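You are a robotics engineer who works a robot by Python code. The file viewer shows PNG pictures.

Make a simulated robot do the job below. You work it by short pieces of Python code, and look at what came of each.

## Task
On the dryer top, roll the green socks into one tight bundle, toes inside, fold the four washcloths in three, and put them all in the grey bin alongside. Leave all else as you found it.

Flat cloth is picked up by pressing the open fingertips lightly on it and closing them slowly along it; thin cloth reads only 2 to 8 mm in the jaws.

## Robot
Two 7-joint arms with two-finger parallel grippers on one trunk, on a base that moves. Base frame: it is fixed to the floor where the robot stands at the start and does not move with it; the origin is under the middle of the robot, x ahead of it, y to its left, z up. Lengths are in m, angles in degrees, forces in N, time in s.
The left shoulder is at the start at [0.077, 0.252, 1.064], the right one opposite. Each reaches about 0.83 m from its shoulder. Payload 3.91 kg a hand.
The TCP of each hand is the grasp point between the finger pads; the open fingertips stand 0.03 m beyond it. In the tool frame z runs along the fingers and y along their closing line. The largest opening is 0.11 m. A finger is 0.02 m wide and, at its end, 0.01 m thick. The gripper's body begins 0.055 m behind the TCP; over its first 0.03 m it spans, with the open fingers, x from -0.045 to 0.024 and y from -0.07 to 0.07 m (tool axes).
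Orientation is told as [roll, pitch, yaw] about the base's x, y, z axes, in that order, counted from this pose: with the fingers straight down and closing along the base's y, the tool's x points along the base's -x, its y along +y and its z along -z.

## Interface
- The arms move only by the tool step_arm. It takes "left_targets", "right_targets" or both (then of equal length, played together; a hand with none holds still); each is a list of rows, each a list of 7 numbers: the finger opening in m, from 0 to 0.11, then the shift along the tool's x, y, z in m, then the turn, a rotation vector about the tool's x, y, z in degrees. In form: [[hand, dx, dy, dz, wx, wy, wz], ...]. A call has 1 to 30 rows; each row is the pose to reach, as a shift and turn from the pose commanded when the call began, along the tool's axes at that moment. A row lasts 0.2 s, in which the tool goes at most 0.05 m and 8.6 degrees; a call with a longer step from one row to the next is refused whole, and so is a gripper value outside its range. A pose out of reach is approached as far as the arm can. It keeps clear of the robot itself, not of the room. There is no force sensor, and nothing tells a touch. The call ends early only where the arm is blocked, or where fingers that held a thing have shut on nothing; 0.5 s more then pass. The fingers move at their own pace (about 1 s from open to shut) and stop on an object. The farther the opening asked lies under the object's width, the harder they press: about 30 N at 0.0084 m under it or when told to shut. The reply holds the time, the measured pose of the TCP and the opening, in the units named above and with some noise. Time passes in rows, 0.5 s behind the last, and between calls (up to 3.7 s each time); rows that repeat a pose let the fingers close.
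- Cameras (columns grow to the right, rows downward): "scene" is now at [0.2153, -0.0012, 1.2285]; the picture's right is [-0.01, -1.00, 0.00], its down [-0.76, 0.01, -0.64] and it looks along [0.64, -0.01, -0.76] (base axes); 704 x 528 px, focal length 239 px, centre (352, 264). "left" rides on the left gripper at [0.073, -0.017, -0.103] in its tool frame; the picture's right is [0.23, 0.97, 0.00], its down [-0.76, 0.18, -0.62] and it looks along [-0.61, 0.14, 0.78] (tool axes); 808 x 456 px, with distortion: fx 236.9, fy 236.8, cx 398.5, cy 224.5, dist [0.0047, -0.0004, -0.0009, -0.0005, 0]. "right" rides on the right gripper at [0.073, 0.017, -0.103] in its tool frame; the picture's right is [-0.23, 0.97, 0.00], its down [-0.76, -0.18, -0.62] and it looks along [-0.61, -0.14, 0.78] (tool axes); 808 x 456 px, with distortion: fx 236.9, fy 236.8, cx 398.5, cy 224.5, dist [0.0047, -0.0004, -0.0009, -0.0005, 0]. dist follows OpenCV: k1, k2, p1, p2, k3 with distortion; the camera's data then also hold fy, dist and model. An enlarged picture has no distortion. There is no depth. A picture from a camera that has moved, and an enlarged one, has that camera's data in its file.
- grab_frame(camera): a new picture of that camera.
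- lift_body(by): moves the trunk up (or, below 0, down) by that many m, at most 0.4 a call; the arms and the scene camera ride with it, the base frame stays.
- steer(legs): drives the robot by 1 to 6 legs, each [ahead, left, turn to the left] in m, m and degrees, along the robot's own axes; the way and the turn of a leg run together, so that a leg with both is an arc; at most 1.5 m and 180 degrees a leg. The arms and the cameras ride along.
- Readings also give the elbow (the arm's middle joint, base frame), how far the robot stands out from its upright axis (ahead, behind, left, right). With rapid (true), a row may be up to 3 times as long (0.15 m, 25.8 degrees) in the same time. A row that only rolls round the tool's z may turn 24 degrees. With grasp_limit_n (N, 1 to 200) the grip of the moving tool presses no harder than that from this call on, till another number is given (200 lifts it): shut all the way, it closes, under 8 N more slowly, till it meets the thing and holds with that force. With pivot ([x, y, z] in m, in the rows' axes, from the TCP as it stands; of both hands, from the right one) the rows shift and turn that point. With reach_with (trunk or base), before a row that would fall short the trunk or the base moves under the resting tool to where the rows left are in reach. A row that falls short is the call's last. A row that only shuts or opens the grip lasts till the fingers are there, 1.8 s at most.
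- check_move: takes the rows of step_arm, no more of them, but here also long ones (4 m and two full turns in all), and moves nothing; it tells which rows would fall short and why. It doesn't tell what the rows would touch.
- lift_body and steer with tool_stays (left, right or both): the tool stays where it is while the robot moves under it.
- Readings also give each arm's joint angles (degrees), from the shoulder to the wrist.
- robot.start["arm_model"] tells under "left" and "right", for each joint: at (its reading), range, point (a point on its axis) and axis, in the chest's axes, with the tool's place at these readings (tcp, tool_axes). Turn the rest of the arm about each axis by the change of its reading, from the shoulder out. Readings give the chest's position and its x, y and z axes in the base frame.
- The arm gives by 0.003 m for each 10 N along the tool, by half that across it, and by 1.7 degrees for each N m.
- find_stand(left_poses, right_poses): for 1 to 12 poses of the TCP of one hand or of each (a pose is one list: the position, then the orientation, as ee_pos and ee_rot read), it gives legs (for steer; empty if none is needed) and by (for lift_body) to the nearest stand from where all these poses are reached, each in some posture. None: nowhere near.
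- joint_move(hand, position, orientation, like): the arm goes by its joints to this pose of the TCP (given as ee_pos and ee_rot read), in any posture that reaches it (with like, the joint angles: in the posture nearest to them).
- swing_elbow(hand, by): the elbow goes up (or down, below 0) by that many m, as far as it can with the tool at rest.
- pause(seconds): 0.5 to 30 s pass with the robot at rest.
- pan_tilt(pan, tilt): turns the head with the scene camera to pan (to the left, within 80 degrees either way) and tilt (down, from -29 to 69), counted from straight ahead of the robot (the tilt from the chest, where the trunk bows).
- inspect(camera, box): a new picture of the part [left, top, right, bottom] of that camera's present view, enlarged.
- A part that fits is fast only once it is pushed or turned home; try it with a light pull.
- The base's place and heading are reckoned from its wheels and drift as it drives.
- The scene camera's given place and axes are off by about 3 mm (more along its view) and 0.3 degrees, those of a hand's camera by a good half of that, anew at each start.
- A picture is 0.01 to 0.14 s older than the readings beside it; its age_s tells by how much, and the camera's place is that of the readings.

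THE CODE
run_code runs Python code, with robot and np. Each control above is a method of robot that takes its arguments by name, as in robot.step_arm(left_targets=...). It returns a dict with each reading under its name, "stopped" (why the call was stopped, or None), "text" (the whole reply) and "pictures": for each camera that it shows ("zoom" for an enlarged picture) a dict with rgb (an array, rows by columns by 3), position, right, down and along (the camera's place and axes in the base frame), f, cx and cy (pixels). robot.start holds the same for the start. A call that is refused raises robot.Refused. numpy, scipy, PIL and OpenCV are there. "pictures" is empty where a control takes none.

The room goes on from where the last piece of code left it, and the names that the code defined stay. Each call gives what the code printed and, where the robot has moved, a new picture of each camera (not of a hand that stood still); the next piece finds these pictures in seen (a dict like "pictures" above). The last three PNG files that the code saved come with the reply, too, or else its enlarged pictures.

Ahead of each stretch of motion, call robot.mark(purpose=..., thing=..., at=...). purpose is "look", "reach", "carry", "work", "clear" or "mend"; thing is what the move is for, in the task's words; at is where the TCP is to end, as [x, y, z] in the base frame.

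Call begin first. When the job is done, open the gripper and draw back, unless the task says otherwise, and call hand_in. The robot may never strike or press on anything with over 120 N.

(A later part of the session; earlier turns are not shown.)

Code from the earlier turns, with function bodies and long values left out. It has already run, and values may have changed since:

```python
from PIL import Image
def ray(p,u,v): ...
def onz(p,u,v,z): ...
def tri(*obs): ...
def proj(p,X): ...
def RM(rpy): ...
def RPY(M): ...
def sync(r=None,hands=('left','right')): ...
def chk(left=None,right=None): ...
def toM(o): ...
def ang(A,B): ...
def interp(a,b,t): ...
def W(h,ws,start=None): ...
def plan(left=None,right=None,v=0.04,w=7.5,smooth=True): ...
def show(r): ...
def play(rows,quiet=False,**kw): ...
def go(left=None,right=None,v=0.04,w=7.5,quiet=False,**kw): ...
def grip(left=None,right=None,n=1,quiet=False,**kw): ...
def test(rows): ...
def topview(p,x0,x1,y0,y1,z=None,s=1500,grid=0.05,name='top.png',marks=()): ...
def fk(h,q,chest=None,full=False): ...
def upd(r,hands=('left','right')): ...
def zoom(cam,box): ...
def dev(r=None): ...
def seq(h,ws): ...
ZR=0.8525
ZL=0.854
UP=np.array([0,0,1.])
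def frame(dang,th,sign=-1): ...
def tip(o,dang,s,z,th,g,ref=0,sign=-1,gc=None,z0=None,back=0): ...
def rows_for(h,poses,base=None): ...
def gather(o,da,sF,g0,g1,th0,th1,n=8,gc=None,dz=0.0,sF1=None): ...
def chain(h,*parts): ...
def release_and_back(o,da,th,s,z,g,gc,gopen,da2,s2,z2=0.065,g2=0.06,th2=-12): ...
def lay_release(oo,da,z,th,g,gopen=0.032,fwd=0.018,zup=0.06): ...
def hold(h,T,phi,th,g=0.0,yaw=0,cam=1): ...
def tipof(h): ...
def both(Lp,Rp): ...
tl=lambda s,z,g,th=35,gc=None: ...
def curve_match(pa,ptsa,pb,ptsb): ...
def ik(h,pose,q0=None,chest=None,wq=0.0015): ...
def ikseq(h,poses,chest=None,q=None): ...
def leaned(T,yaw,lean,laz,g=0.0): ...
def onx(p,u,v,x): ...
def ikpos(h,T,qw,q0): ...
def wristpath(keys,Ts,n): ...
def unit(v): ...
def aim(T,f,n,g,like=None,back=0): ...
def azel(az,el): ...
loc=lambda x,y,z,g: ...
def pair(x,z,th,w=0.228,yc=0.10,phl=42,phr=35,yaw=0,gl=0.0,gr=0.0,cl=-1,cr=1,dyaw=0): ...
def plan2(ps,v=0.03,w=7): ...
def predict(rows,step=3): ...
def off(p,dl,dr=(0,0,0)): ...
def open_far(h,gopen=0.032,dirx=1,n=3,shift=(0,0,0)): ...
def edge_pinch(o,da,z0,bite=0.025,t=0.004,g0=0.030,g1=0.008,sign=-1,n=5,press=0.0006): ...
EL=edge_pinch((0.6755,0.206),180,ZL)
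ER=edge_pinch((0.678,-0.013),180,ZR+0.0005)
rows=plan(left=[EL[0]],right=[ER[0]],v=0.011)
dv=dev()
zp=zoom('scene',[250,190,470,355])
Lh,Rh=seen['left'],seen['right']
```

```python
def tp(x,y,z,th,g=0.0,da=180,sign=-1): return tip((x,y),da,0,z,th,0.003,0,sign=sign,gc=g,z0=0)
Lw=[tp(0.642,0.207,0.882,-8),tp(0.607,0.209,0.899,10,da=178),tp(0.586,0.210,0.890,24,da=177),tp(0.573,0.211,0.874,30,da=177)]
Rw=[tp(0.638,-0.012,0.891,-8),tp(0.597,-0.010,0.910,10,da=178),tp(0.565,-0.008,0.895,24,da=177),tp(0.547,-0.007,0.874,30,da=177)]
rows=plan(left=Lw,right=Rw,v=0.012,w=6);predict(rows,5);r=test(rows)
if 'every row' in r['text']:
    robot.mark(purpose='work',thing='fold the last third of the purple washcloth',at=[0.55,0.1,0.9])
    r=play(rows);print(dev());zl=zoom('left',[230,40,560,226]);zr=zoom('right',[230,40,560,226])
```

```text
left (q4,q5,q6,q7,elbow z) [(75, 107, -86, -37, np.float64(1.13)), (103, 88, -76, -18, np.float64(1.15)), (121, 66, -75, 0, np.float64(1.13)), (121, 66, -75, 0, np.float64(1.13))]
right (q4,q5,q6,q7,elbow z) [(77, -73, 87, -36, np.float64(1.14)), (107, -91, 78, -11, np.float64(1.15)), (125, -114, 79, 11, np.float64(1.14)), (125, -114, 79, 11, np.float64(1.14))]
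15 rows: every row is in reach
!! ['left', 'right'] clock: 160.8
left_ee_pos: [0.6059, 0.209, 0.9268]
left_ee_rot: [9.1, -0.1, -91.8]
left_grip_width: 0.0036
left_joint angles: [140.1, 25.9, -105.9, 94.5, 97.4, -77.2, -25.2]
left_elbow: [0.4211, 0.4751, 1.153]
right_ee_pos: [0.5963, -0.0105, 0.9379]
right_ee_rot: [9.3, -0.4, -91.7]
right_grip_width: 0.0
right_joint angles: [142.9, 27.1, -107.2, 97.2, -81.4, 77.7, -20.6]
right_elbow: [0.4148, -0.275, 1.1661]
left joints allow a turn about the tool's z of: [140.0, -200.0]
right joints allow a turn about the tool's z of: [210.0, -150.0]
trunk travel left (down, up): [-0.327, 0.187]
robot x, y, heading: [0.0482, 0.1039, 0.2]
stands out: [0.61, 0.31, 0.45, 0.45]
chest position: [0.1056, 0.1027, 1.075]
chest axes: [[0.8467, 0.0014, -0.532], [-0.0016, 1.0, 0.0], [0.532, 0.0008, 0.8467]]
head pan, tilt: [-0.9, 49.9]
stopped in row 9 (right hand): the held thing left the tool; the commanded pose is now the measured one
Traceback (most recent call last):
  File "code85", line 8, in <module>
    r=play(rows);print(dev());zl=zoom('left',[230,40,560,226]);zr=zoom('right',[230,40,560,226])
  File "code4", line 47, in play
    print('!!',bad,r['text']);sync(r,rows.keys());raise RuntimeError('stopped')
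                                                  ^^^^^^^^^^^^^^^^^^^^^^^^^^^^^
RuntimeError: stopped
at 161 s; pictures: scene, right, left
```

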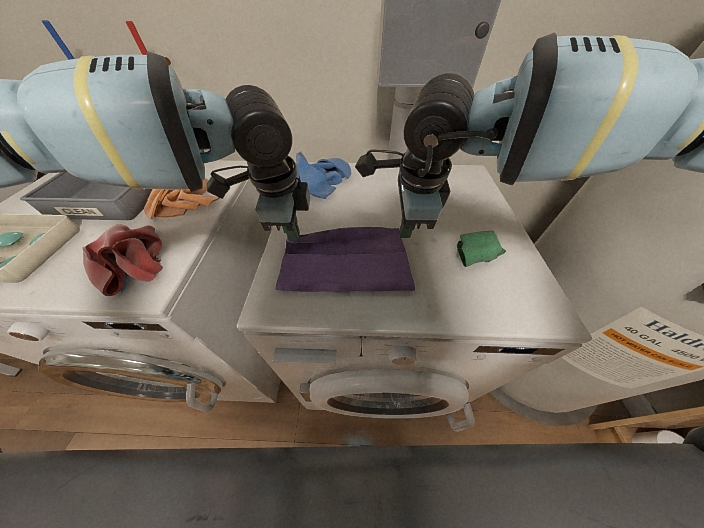

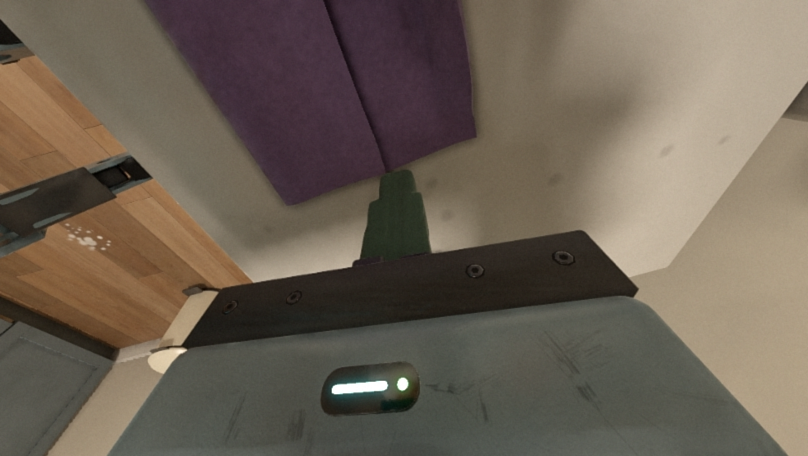

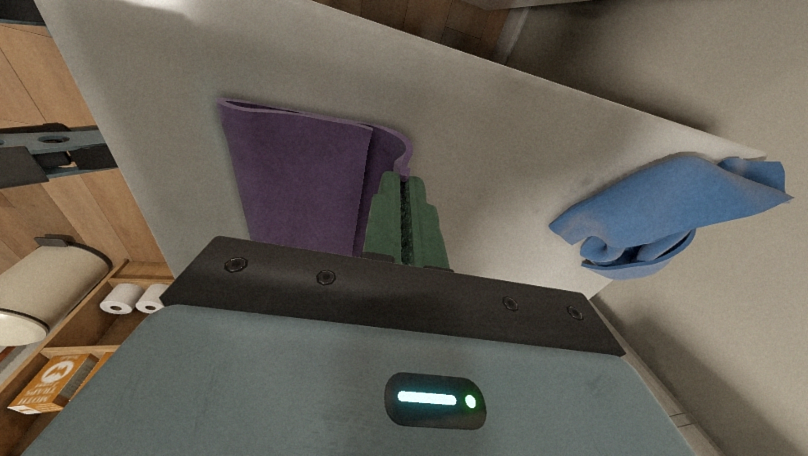

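```python
zp=zoom('scene',[340,200,450,283]);zr=zoom('right',[350,40,580,170])
```

```text
at 161 s; pictures: 275_zoom.png, 276_zoom.png
```

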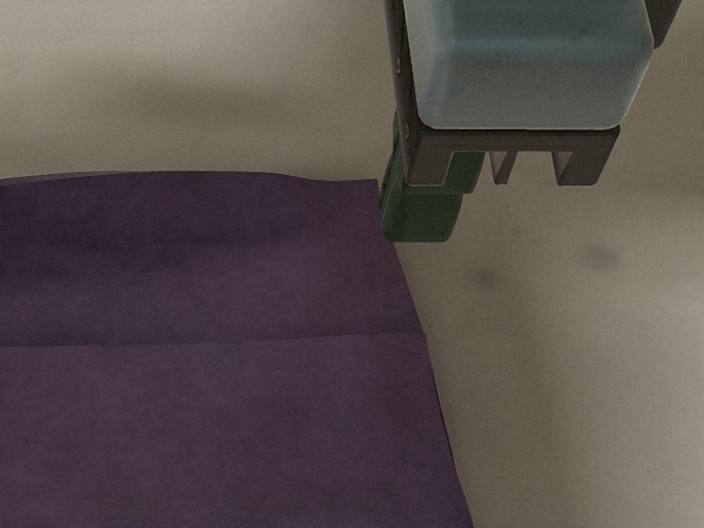

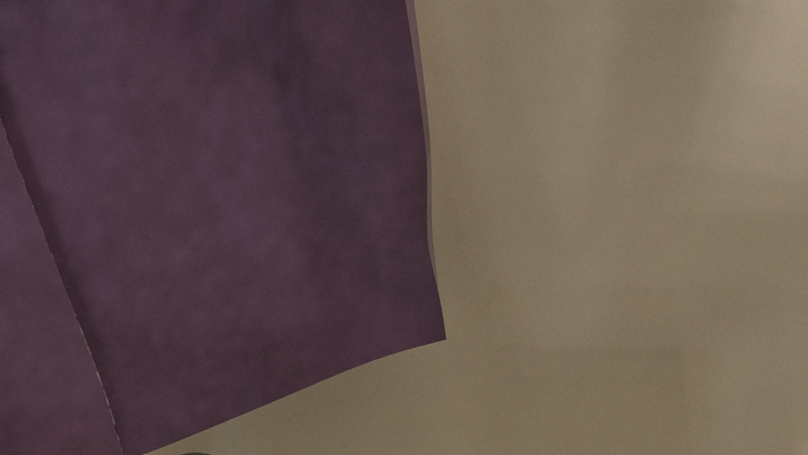

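```python
c=tri((zp,377,179),(zr,446,339));print(c)
curve_match(zr,[(438,290),(430,235),(428,150),(412,20)],zp,[(377,179),(330,181),(280,174),(220,171),(150,172),(60,177),(0,183)])
print(onz(zr,125,455,0.864))
```

```text
(array([ 0.6681, -0.0106,  0.8694]), [0.0015022169620798555, 0.0015022169620798494])
(438, 290) [ 0.668  -0.0019  0.8683] 0.0001
(430, 235) [0.6664 0.0099 0.8698] 0.0
(428, 150) [0.6656 0.0255 0.8734] 0.0002
(412, 20) [0.6624 0.0462 0.8779] 0.0001
[ 0.5951 -0.0176  0.864 ]
at 161 s; pictures: none, as the robot has not moved
```

```python
G=gather((0.667,0.003),180,0.026,0.042,0.008,-26,-28,n=7,gc=0.0,dz=0.0008)
above=(G[0][0]+[0.004,0,0.025],G[0][1],G[0][2])
rows=chain('right',([above,G[0]],[0.025,0.01],7.5),G[1:])
predict(rows,5);r=test(rows)
if 'every row' in r['text']:
    robot.mark(purpose='mend',thing='slipped corner of the purple washcloth',at=[float(x) for x in G[-1][0]])
    r=play(rows,grasp_limit_n=15);print(dev());zr=zoom('right',[290,100,510,224]);zp=zoom('scene',[340,200,450,283])
```

```text
right (q4,q5,q6,q7,elbow z) [(11, -71, 114, -69, np.float64(1.08)), (11, -71, 113, -69, np.float64(1.06)), (11, -66, 114, -69, np.float64(1.06)), (11, -66, 114, -69, np.float64(1.06))]
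16 rows: right hand would fall short: row 5, 6, 7, 8, 9, 10, 11, 12, 13 (row 5: the arm is stretched; short by 0.003 m and 1.0 degrees; another posture of the arm reaches the last pose; with reach_with the robot looks for a place from which the rows are in reach)
at 161 s; pictures: scene
```

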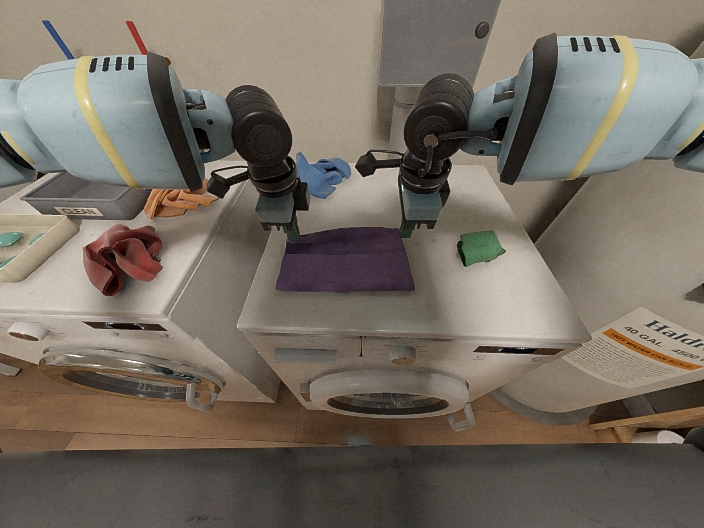

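```python
G=gather((0.667,0.000),168,0.026,0.040,0.008,-16,-23,n=7,gc=0.0,dz=0.0008)
above=(G[0][0]+[0.0,0,0.025],G[0][1],G[0][2])
rows=chain('right',([above,G[0]],[0.025,0.01],7.5),G[1:])
r=test(rows)
if 'every row' in r['text']:
    robot.mark(purpose='mend',thing='slipped corner of the purple washcloth',at=[float(x) for x in G[-1][0]])
    r=play(rows,grasp_limit_n=15);print(dev());zr=zoom('right',[290,100,510,224]);zp=zoom('scene',[340,200,450,283])
```

```text
15 rows: every row is in reach
t 164.4 stopped: None
  left [0.6056, 0.2091, 0.927] [9.1, -0.1, -91.8] g 0.0036 q [140.1, 25.9, -105.9, 94.5, 97.4, -77.2, -25.3] elb [0.4211, 0.4751, 1.153]
  right [0.6565, 0.0019, 0.8869] [-23.0, 0.1, -101.9] g 0.0094 q [126.4, 6.4, -103.3, 40.4, -61.0, 101.2, -44.1] elb [0.456, -0.157, 1.0822]
{'left': [-0.0003, 0.0001, 0.0002], 'right': [-0.0001, -0.0003, 0.0004]}
at 164 s; pictures: scene, right, 281_zoom.png, 282_zoom.png
```

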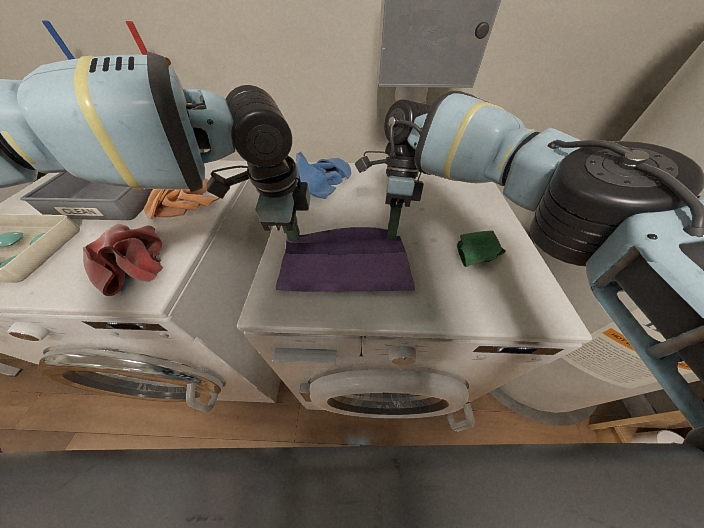

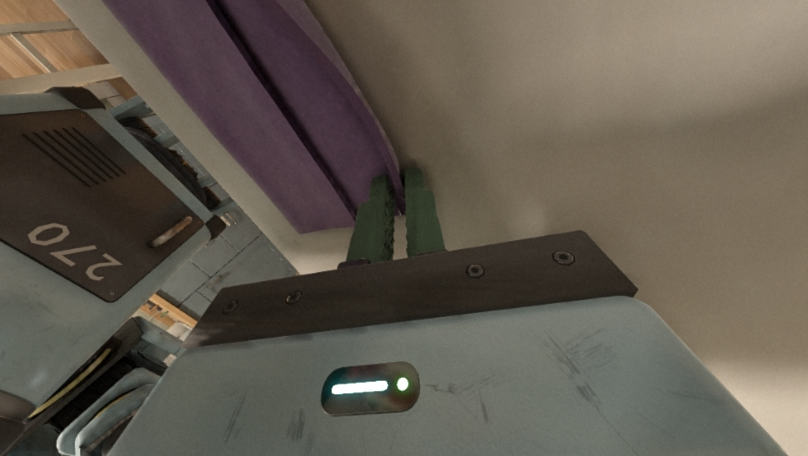

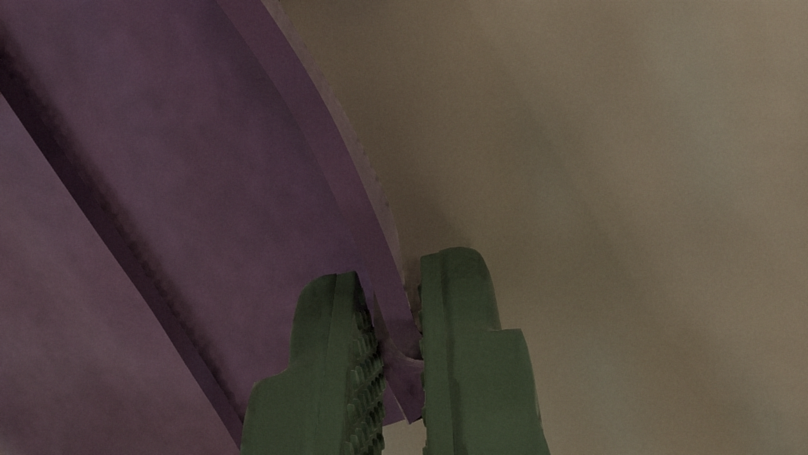

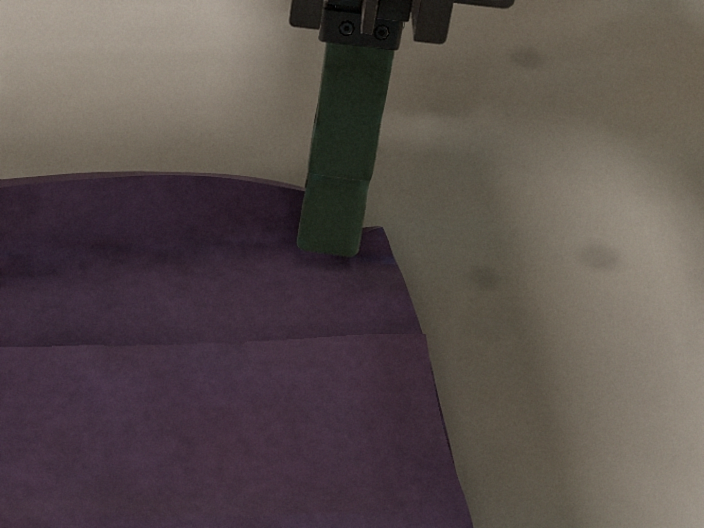

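```python
zr=zoom('right',[330,130,470,230]);r=robot.grab_frame(camera='right');print(r['text'])
```

```text
taken
at 164 s; pictures: 284_zoom.png
```

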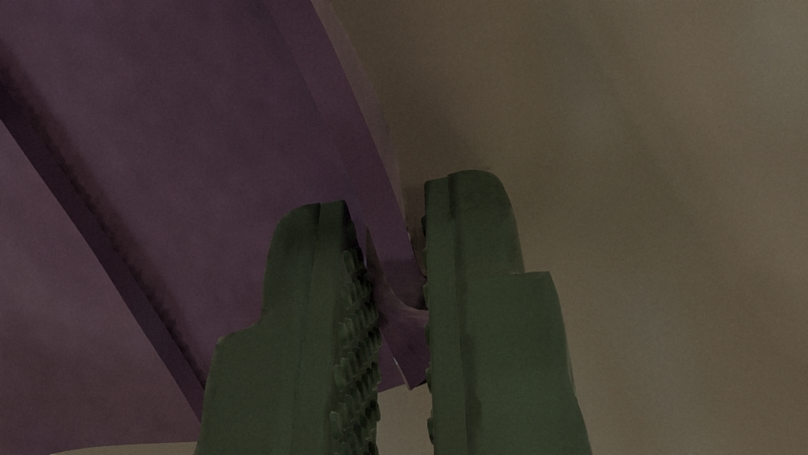

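```python
robot.mark(purpose='work',thing='fold the last third of the purple washcloth',at=[0.55,0.1,0.9])
rows=plan(right=[tp(0.634,0.0,0.882,-10,da=172),tp(0.60,0.002,0.903,10,da=177)],v=0.011,w=6)
r=play(rows);zr=zoom('right',[290,100,510,224]);zp=zoom('scene',[250,190,470,355])
```

```text
t 166.5 stopped: None
  left [0.6056, 0.2092, 0.927] [9.1, -0.1, -91.8] g 0.0036 q [140.1, 25.9, -105.9, 94.5, 97.4, -77.2, -25.3] elb [0.4211, 0.4751, 1.153]
  right [0.5941, 0.0023, 0.9333] [10.0, 0.1, -93.3] g 0.0032 q [142.7, 25.5, -107.5, 97.4, -82.1, 76.6, -17.1] elb [0.4192, -0.2662, 1.1661]
at 166 s; pictures: scene, right, 287_zoom.png, 288_zoom.png
```

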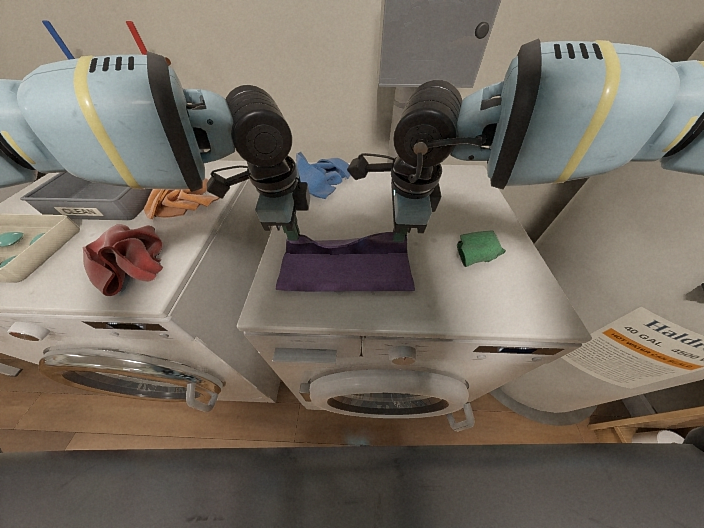

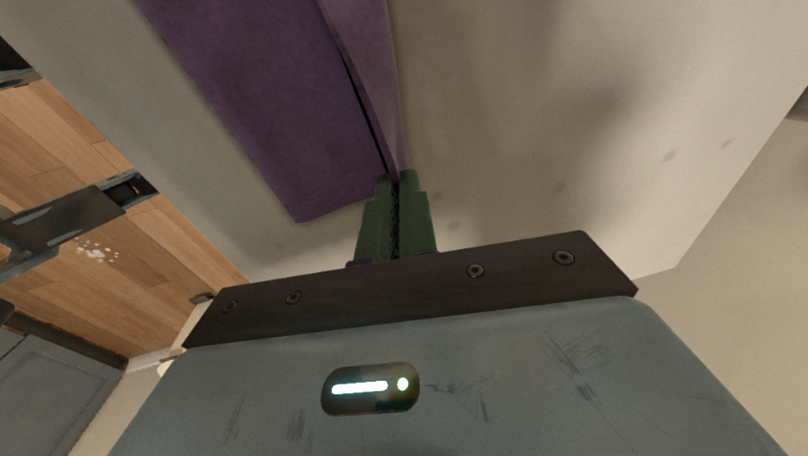

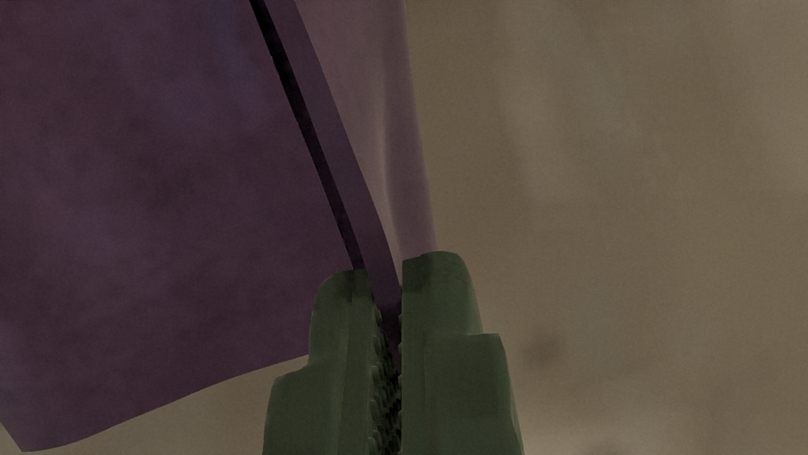

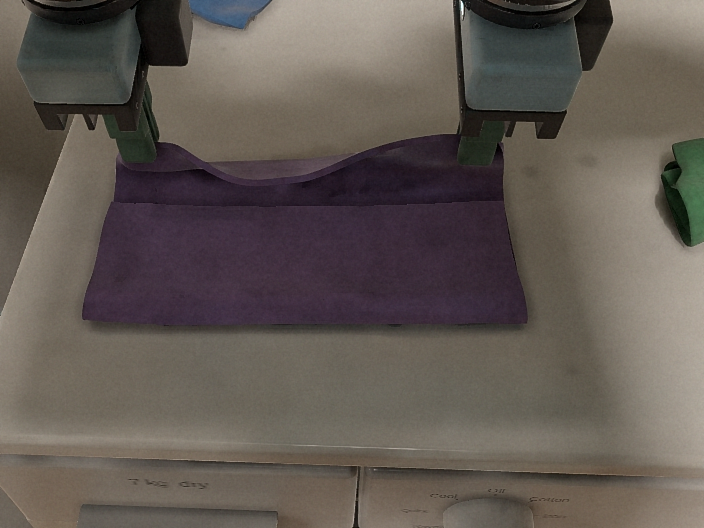

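```python
Lw=[tp(0.585,0.211,0.890,24,da=177),tp(0.570,0.212,0.874,32,da=177)]
Rw=[tp(0.578,-0.002,0.891,24,da=177),tp(0.560,-0.003,0.874,32,da=177)]
rows=plan(left=Lw,right=Rw,v=0.009,w=6);r=test(rows)
if 'every row' in r['text']:
    r=play(rows);print(dev());zl=zoom('left',[230,40,560,226]);zr=zoom('right',[230,40,560,226]);zp=zoom('scene',[250,190,470,355])
```

```text
8 rows: every row is in reach
t 169.1 stopped: None
  left [0.5535, 0.213, 0.9003] [32.0, 0.2, -92.9] g 0.0036 q [142.0, 31.9, -112.4, 123.0, 64.4, -71.1, 4.6] elb [0.405, 0.507, 1.1549]
  right [0.5435, -0.0022, 0.9006] [31.9, 0.0, -93.1] g 0.0036 q [145.2, 28.3, -115.2, 123.8, -113.5, 72.4, 14.0] elb [0.409, -0.2828, 1.1732]
{'left': [-0.0006, 0.0002, 0.0009], 'right': [-0.0006, -0.0, 0.0012]}
at 169 s; pictures: scene, right, left, 292_zoom.png, 293_zoom.png, 294_zoom.png
```

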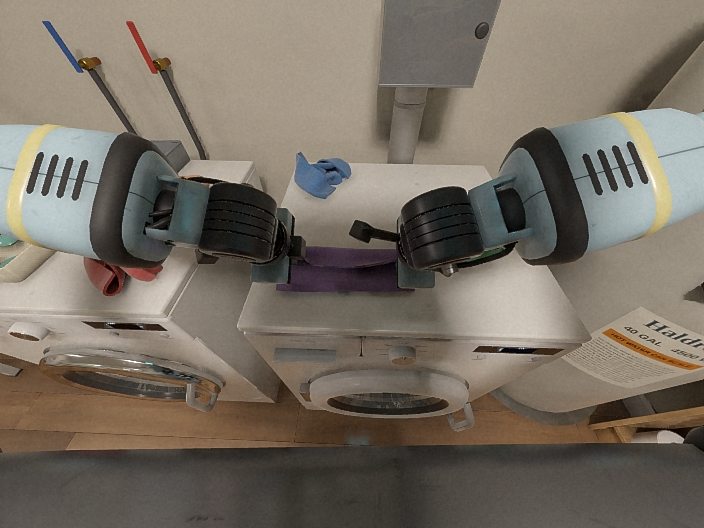

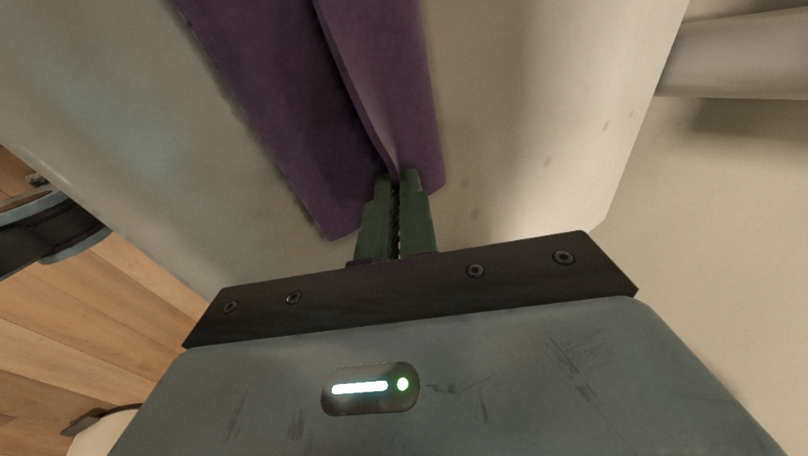

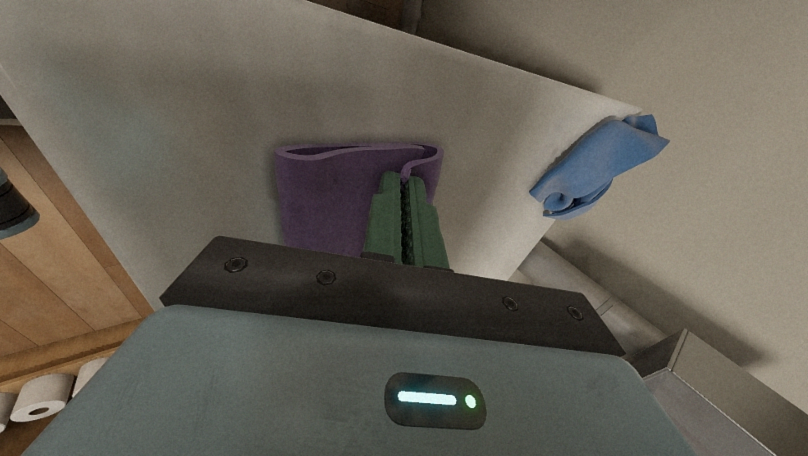

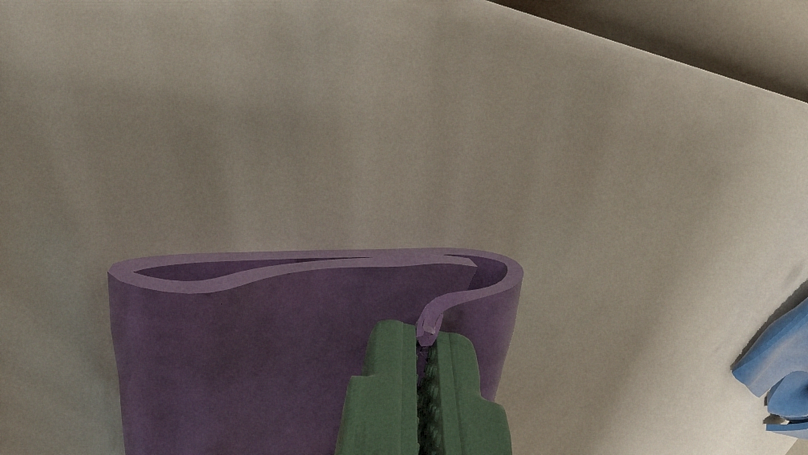

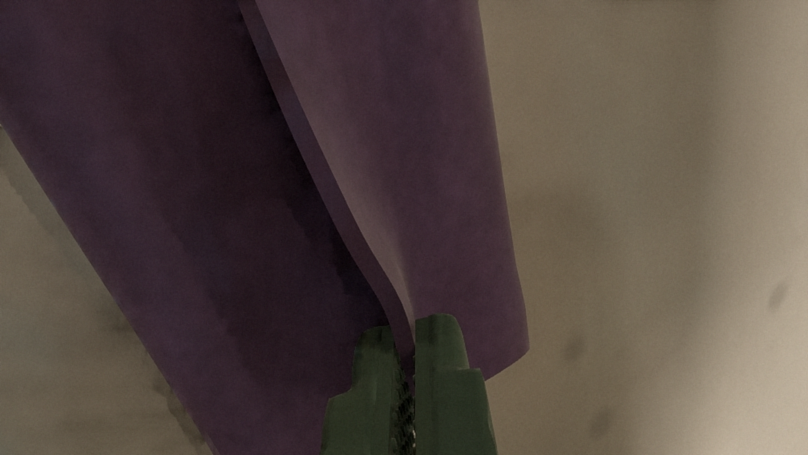

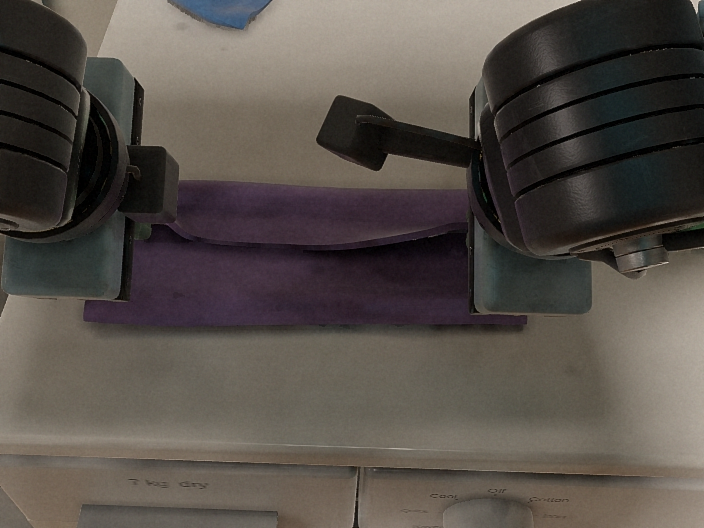

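```python
def lay_rows(x,y,z,th,da=177,gopen=0.034,fwd=0.016,sign=-1,z0=0):
    a=tip((x,y),da,0,z,th,0.003,0,sign=sign,gc=0,z0=z0);d,f,n,M=frame(da,th,sign)
    op=[(a[0]+(gg-0.003)/2*d+UP*max(0,(gg-0.003)/2*np.sin(np.radians(th))),a[1],gg) for gg in np.linspace(0.012,gopen,3)]
    b=op[-1]
    return a,op+[(b[0]+fwd*0.5*d,b[1],gopen),(b[0]+fwd*d+UP*0.002,b[1],gopen),(b[0]+(fwd+0.004)*d+UP*0.02,b[1],gopen),(b[0]+(fwd+0.004)*d+UP*0.045,b[1],gopen)]
aL,oL=lay_rows(0.557,0.213,0.8745,14);aR,oR=lay_rows(0.548,-0.002,0.8745,14)
r0=plan(left=[aL],right=[aR],v=0.006,w=6)
rows={'left':r0['left']+oL,'right':r0['right']+oR};r=test(rows)
if 'every row' in r['text']:
    r=play(rows);zl=zoom('left',[230,20,630,246]);zr=zoom('right',[230,20,630,246]);zp=zoom('scene',[250,190,470,355])
```

```text
10 rows: every row is in reach
t 171.7 stopped: None
  left [0.5133, 0.2155, 0.9529] [14.0, 0.2, -93.0] g 0.0344 q [147.4, 33.1, -105.1, 118.6, 94.3, -77.3, -9.3] elb [0.391, 0.5129, 1.1831]
  right [0.5044, -0.0002, 0.9535] [14.1, 0.1, -93.0] g 0.0336 q [150.4, 30.5, -107.6, 119.4, -84.1, 75.8, -0.7] elb [0.3921, -0.2931, 1.1992]
at 172 s; pictures: scene, right, left, 298_zoom.png, 299_zoom.png, 300_zoom.png
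```

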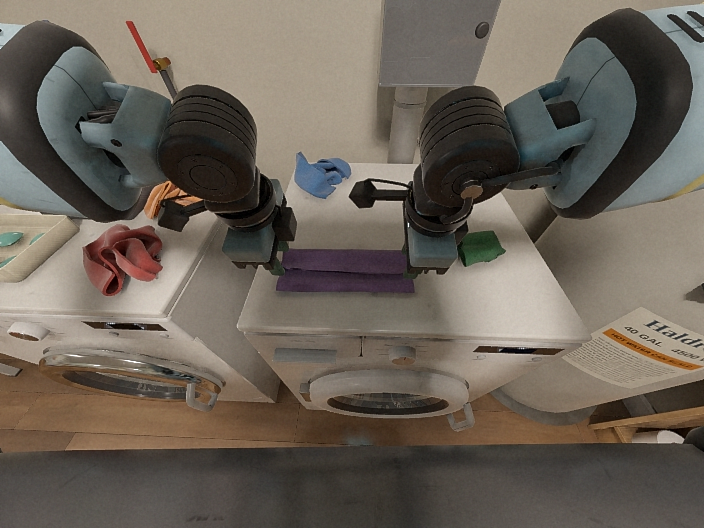

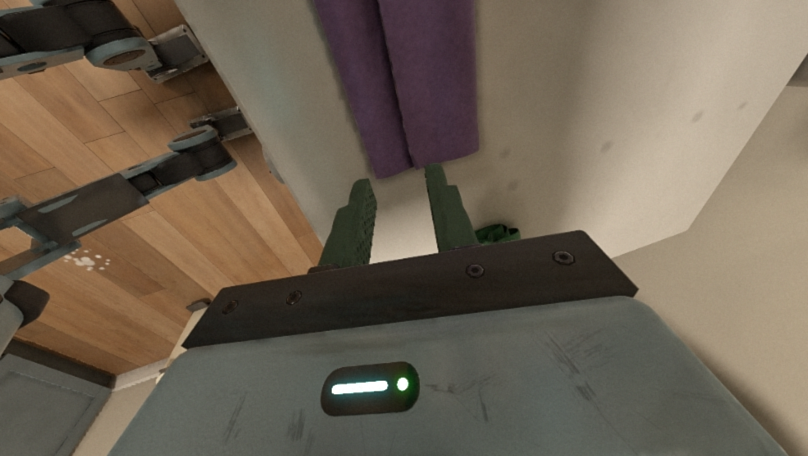

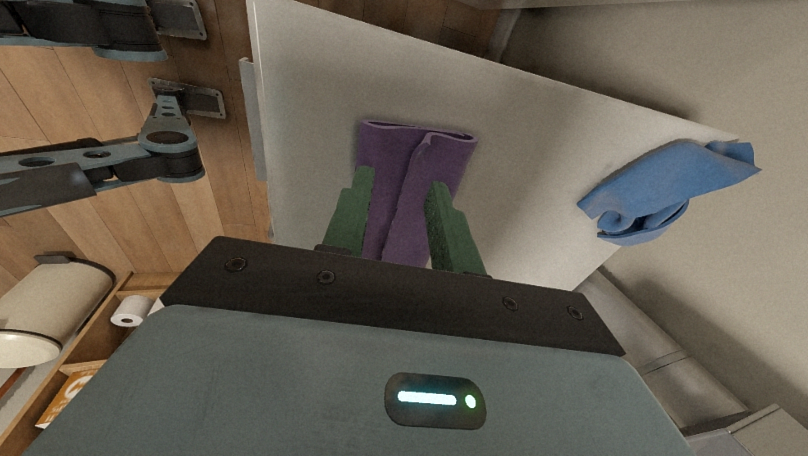

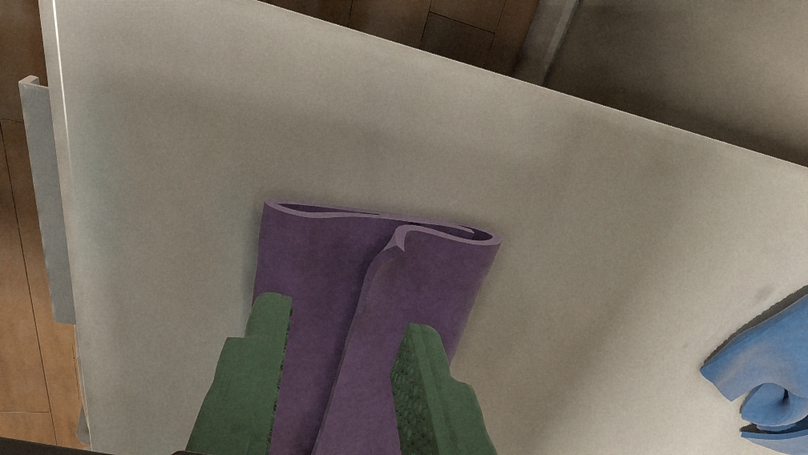

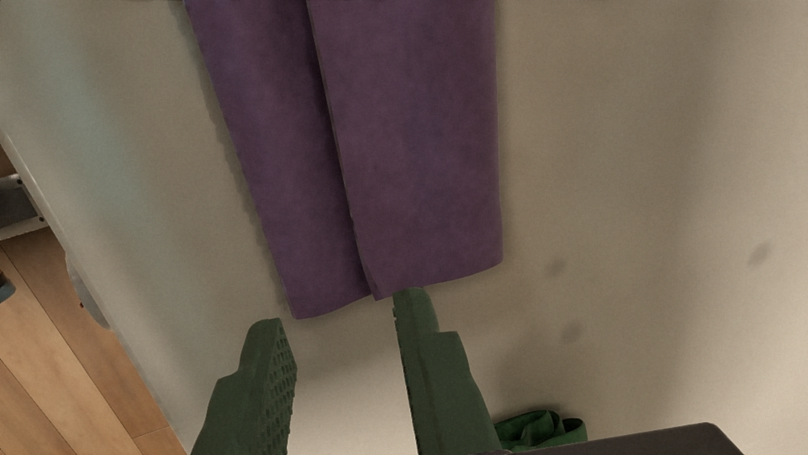

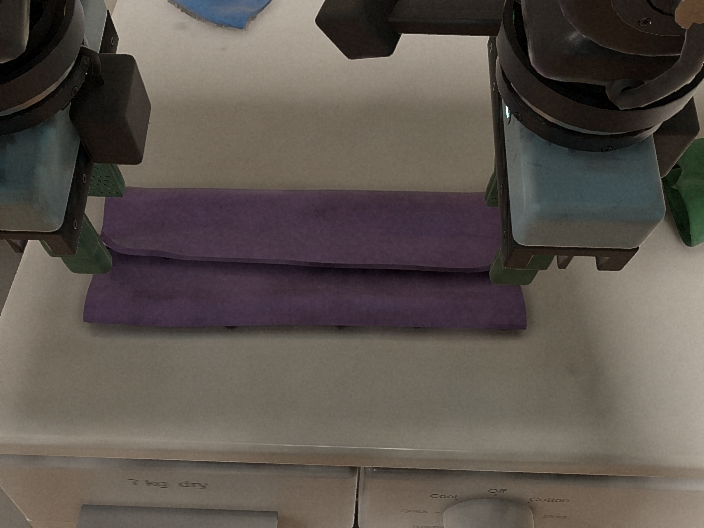

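```python
print('L',[onz(zl,u_,v_,z_).round(4).tolist() for u_,v_,z_ in((264,205,0.862),(500,241,0.863),(472,232,0.862),(400,232,0.876),(345,350,0.872),(320,440,0.872))])
print('R',[onz(zr,u_,v_,z_).round(4).tolist() for u_,v_,z_ in((294,317,0.861),(502,262,0.862),(376,298,0.867),(310,0,0.869),(497,0,0.863),(186,0,0.861))])
topview(zp,0.46,0.66,-0.08,0.28,z=0.865,s=2500,grid=0.02,name='top.png');
zl2=zoom('left',[345,105,495,175])
Image.fromarray(zl2['rgb']).save('l.png')
```

```text
L [[0.5028, 0.2326, 0.862], [0.6065, 0.2285, 0.863], [0.592, 0.2308, 0.862], [0.553, 0.2324, 0.876], [0.5427, 0.1761, 0.872], [0.5396, 0.12, 0.872]]
R [[0.4997, -0.0189, 0.861], [0.5974, -0.0299, 0.862], [0.536, -0.0216, 0.867], [0.5391, 0.0799, 0.869], [0.6023, 0.0632, 0.863], [0.504, 0.0903, 0.861]]
at 172 s; pictures: top.png, l.png
```

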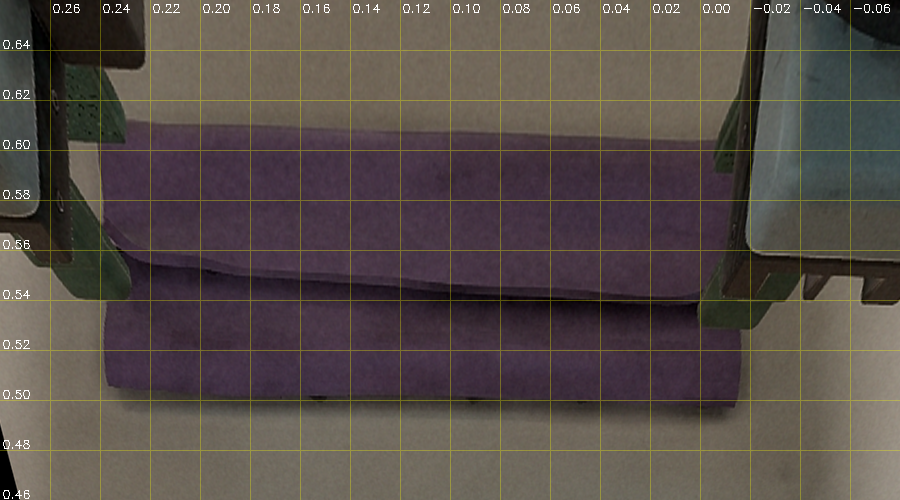

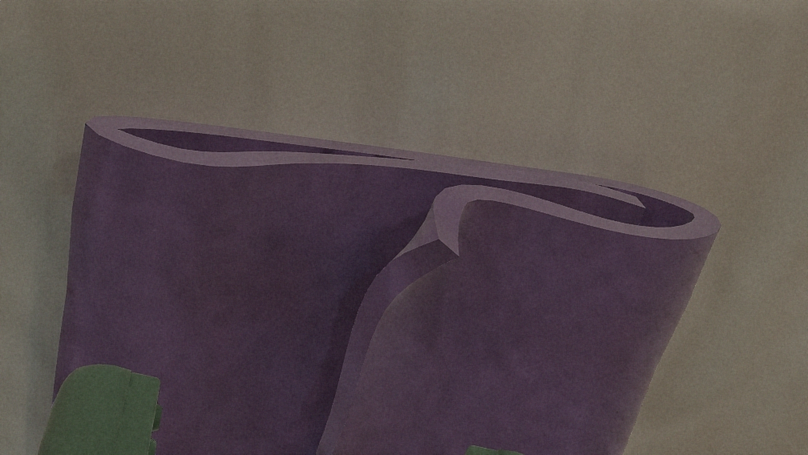

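```python
def scoop(o,da,z0,bite,zpin,zlow,g0=0.036,g1=0.009,sign=-1,n=5,gc=0.0):
    """front finger pins at s=bite (height zpin), rear finger's low edge at zlow sweeps in"""
    rows=[]
    for g in np.linspace(g0,g1,n+1):
        th=-np.degrees(np.arcsin(np.clip((zpin-zlow)/(g+0.009),-0.5,0.5)))
        rows.append(tip(o,da,bite,zpin,th,g,1,sign=sign,z0=z0))
    if gc is not None: rows.append((rows[-1][0],rows[-1][1],gc))
    return rows
EL=scoop((0.544,0.200),-3,ZL,0.027,0.0095,0.0085,sign=1);ER=scoop((0.537,0.006),-3,ZR+0.001,0.027,0.0095,0.0085,sign=1)
up=lambda P_,dz:(P_[0]+UP*dz,P_[1],P_[2])
rows=plan(left=[up(EL[0],0.02),EL[0]],right=[up(ER[0],0.02),ER[0]],v=[0.025,0.008])
robot.mark(purpose='mend',thing='top flap of the purple washcloth',at=[0.56,0.1,0.893])
r=play(rows);print(dev());zl0=zoom('left',[300,100,520,224])
dv=dev()
if max(dv['left'][2],dv['right'][2])<0.004:
    r=play({'left':EL[1:],'right':ER[1:]},grasp_limit_n=12);print(dev())
    zl=zoom('left',[300,100,520,224]);zr=zoom('right',[290,100,510,224])
```

```text
t 173.5 stopped: None
  left [0.5515, 0.1992, 0.8942] [1.2, 0.1, -93.0] g 0.0344 q [138.2, 26.0, -107.1, 100.9, 101.4, -77.5, -21.5] elb [0.423, 0.4749, 1.1431]
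  right [0.5442, 0.0056, 0.8943] [1.2, 0.0, -93.0] g 0.0356 q [140.0, 26.4, -109.1, 103.0, -77.7, 75.9, -14.3] elb [0.4211, -0.2709, 1.1513]
{'left': [-0.0008, -0.0004, 0.0011], 'right': [-0.0011, 0.0, 0.0017]}
t 176.0 stopped: None
  left [0.5639, 0.1986, 0.8957] [3.6, -0.1, -93.1] g 0.004 q [138.1, 25.9, -107.0, 99.9, 99.4, -76.6, -21.9] elb [0.4239, 0.475, 1.1422]
  right [0.5568, 0.005, 0.8941] [3.4, 0.1, -93.0] g 0.0048 q [139.9, 26.1, -109.2, 101.7, -79.6, 75.3, -14.8] elb [0.422, -0.2699, 1.15]
{'left': [-0.0009, -0.0003, 0.0025], 'right': [-0.001, 0.0001, 0.0014]}
at 176 s; pictures: scene, right, left, 304_zoom.png, 306_zoom.png, 307_zoom.png
```

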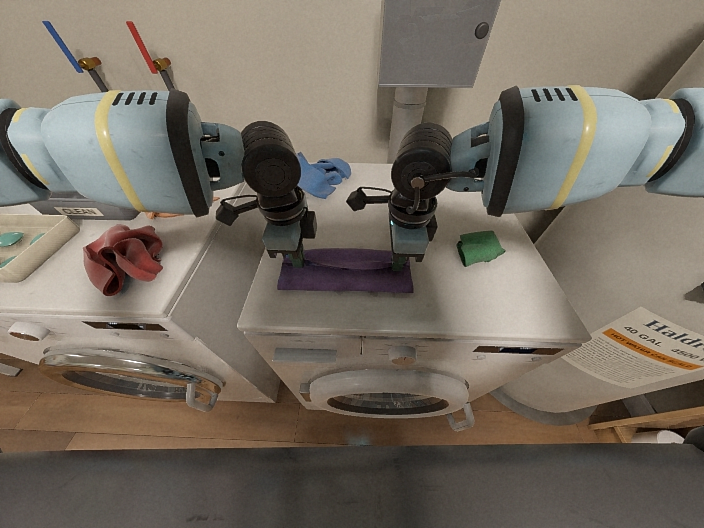

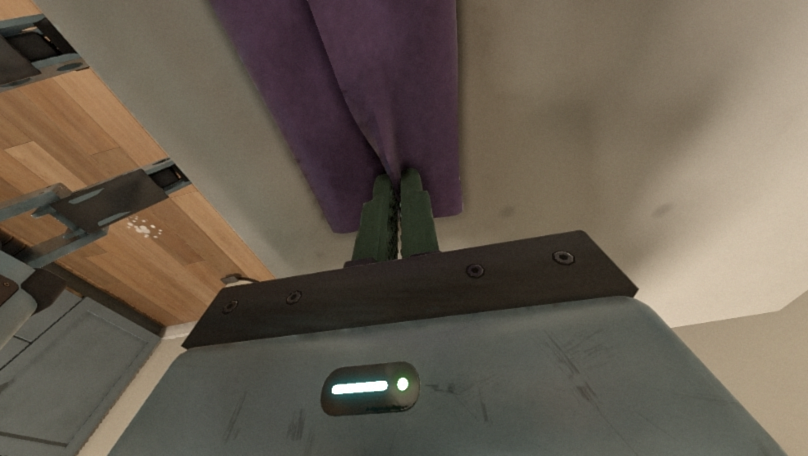

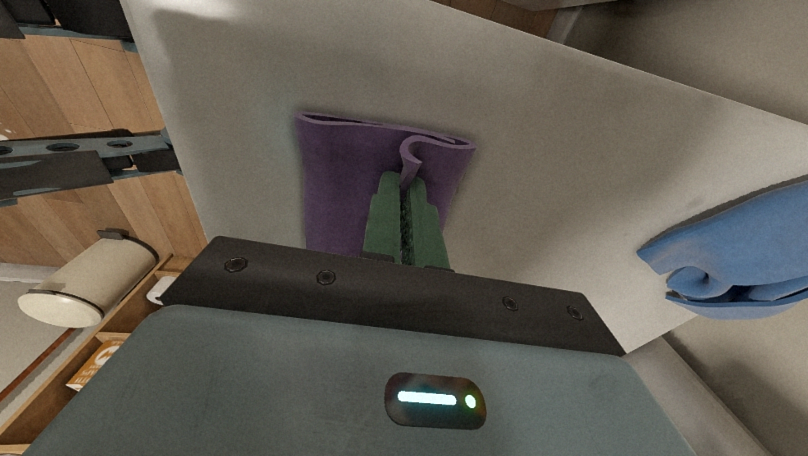

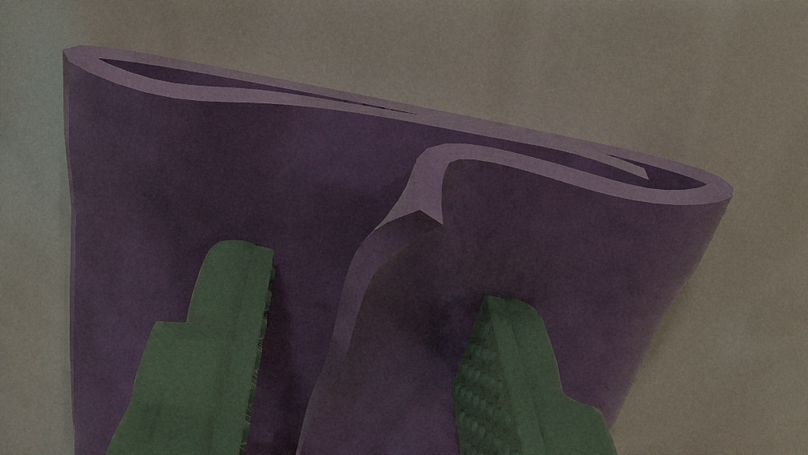

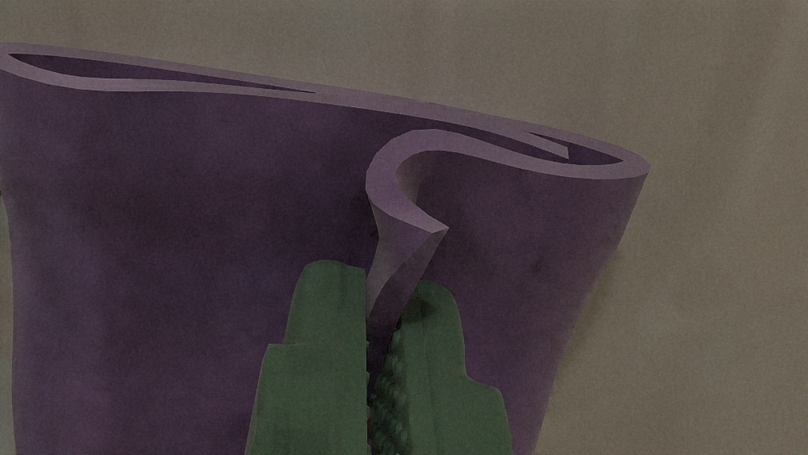

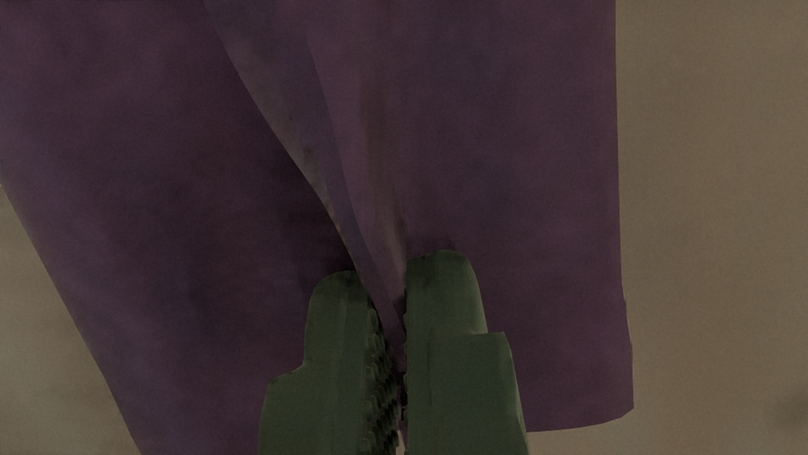

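```python
Lw=[tp(0.573,0.199,0.892,8,da=177),tp(0.552,0.2,0.891,26,da=177),tp(0.535,0.201,0.878,36,da=177)]
Rw=[tp(0.566,0.005,0.892,8,da=177),tp(0.546,0.006,0.891,26,da=177),tp(0.530,0.007,0.878,36,da=177)]
rows=plan(left=Lw,right=Rw,v=0.009,w=6);r=test(rows)
if 'every row' in r['text']:
    r=play(rows);print(dev());zl=zoom('left',[260,80,520,226]);zp=zoom('scene',[250,190,470,355])
    topview(zp,0.46,0.66,-0.08,0.28,z=0.865,s=2500,grid=0.02,name='top.png');Image.fromarray(zl['rgb']).save('l.png')
```

```text
10 rows: every row is in reach
t 178.5 stopped: None
  left [0.5161, 0.2019, 0.9019] [36.2, 0.1, -93.1] g 0.0034 q [144.5, 29.4, -114.3, 131.5, 59.0, -74.3, 16.0] elb [0.4069, 0.4949, 1.1681]
  right [0.511, 0.0084, 0.9035] [36.2, -0.2, -93.0] g 0.0048 q [148.3, 24.7, -117.0, 130.9, -117.6, 75.3, 24.8] elb [0.4099, -0.264, 1.19]
{'left': [-0.0013, -0.0, -0.0004], 'right': [-0.0014, 0.0005, 0.0012]}
at 178 s; pictures: scene, right, left, top.png, l.png
```

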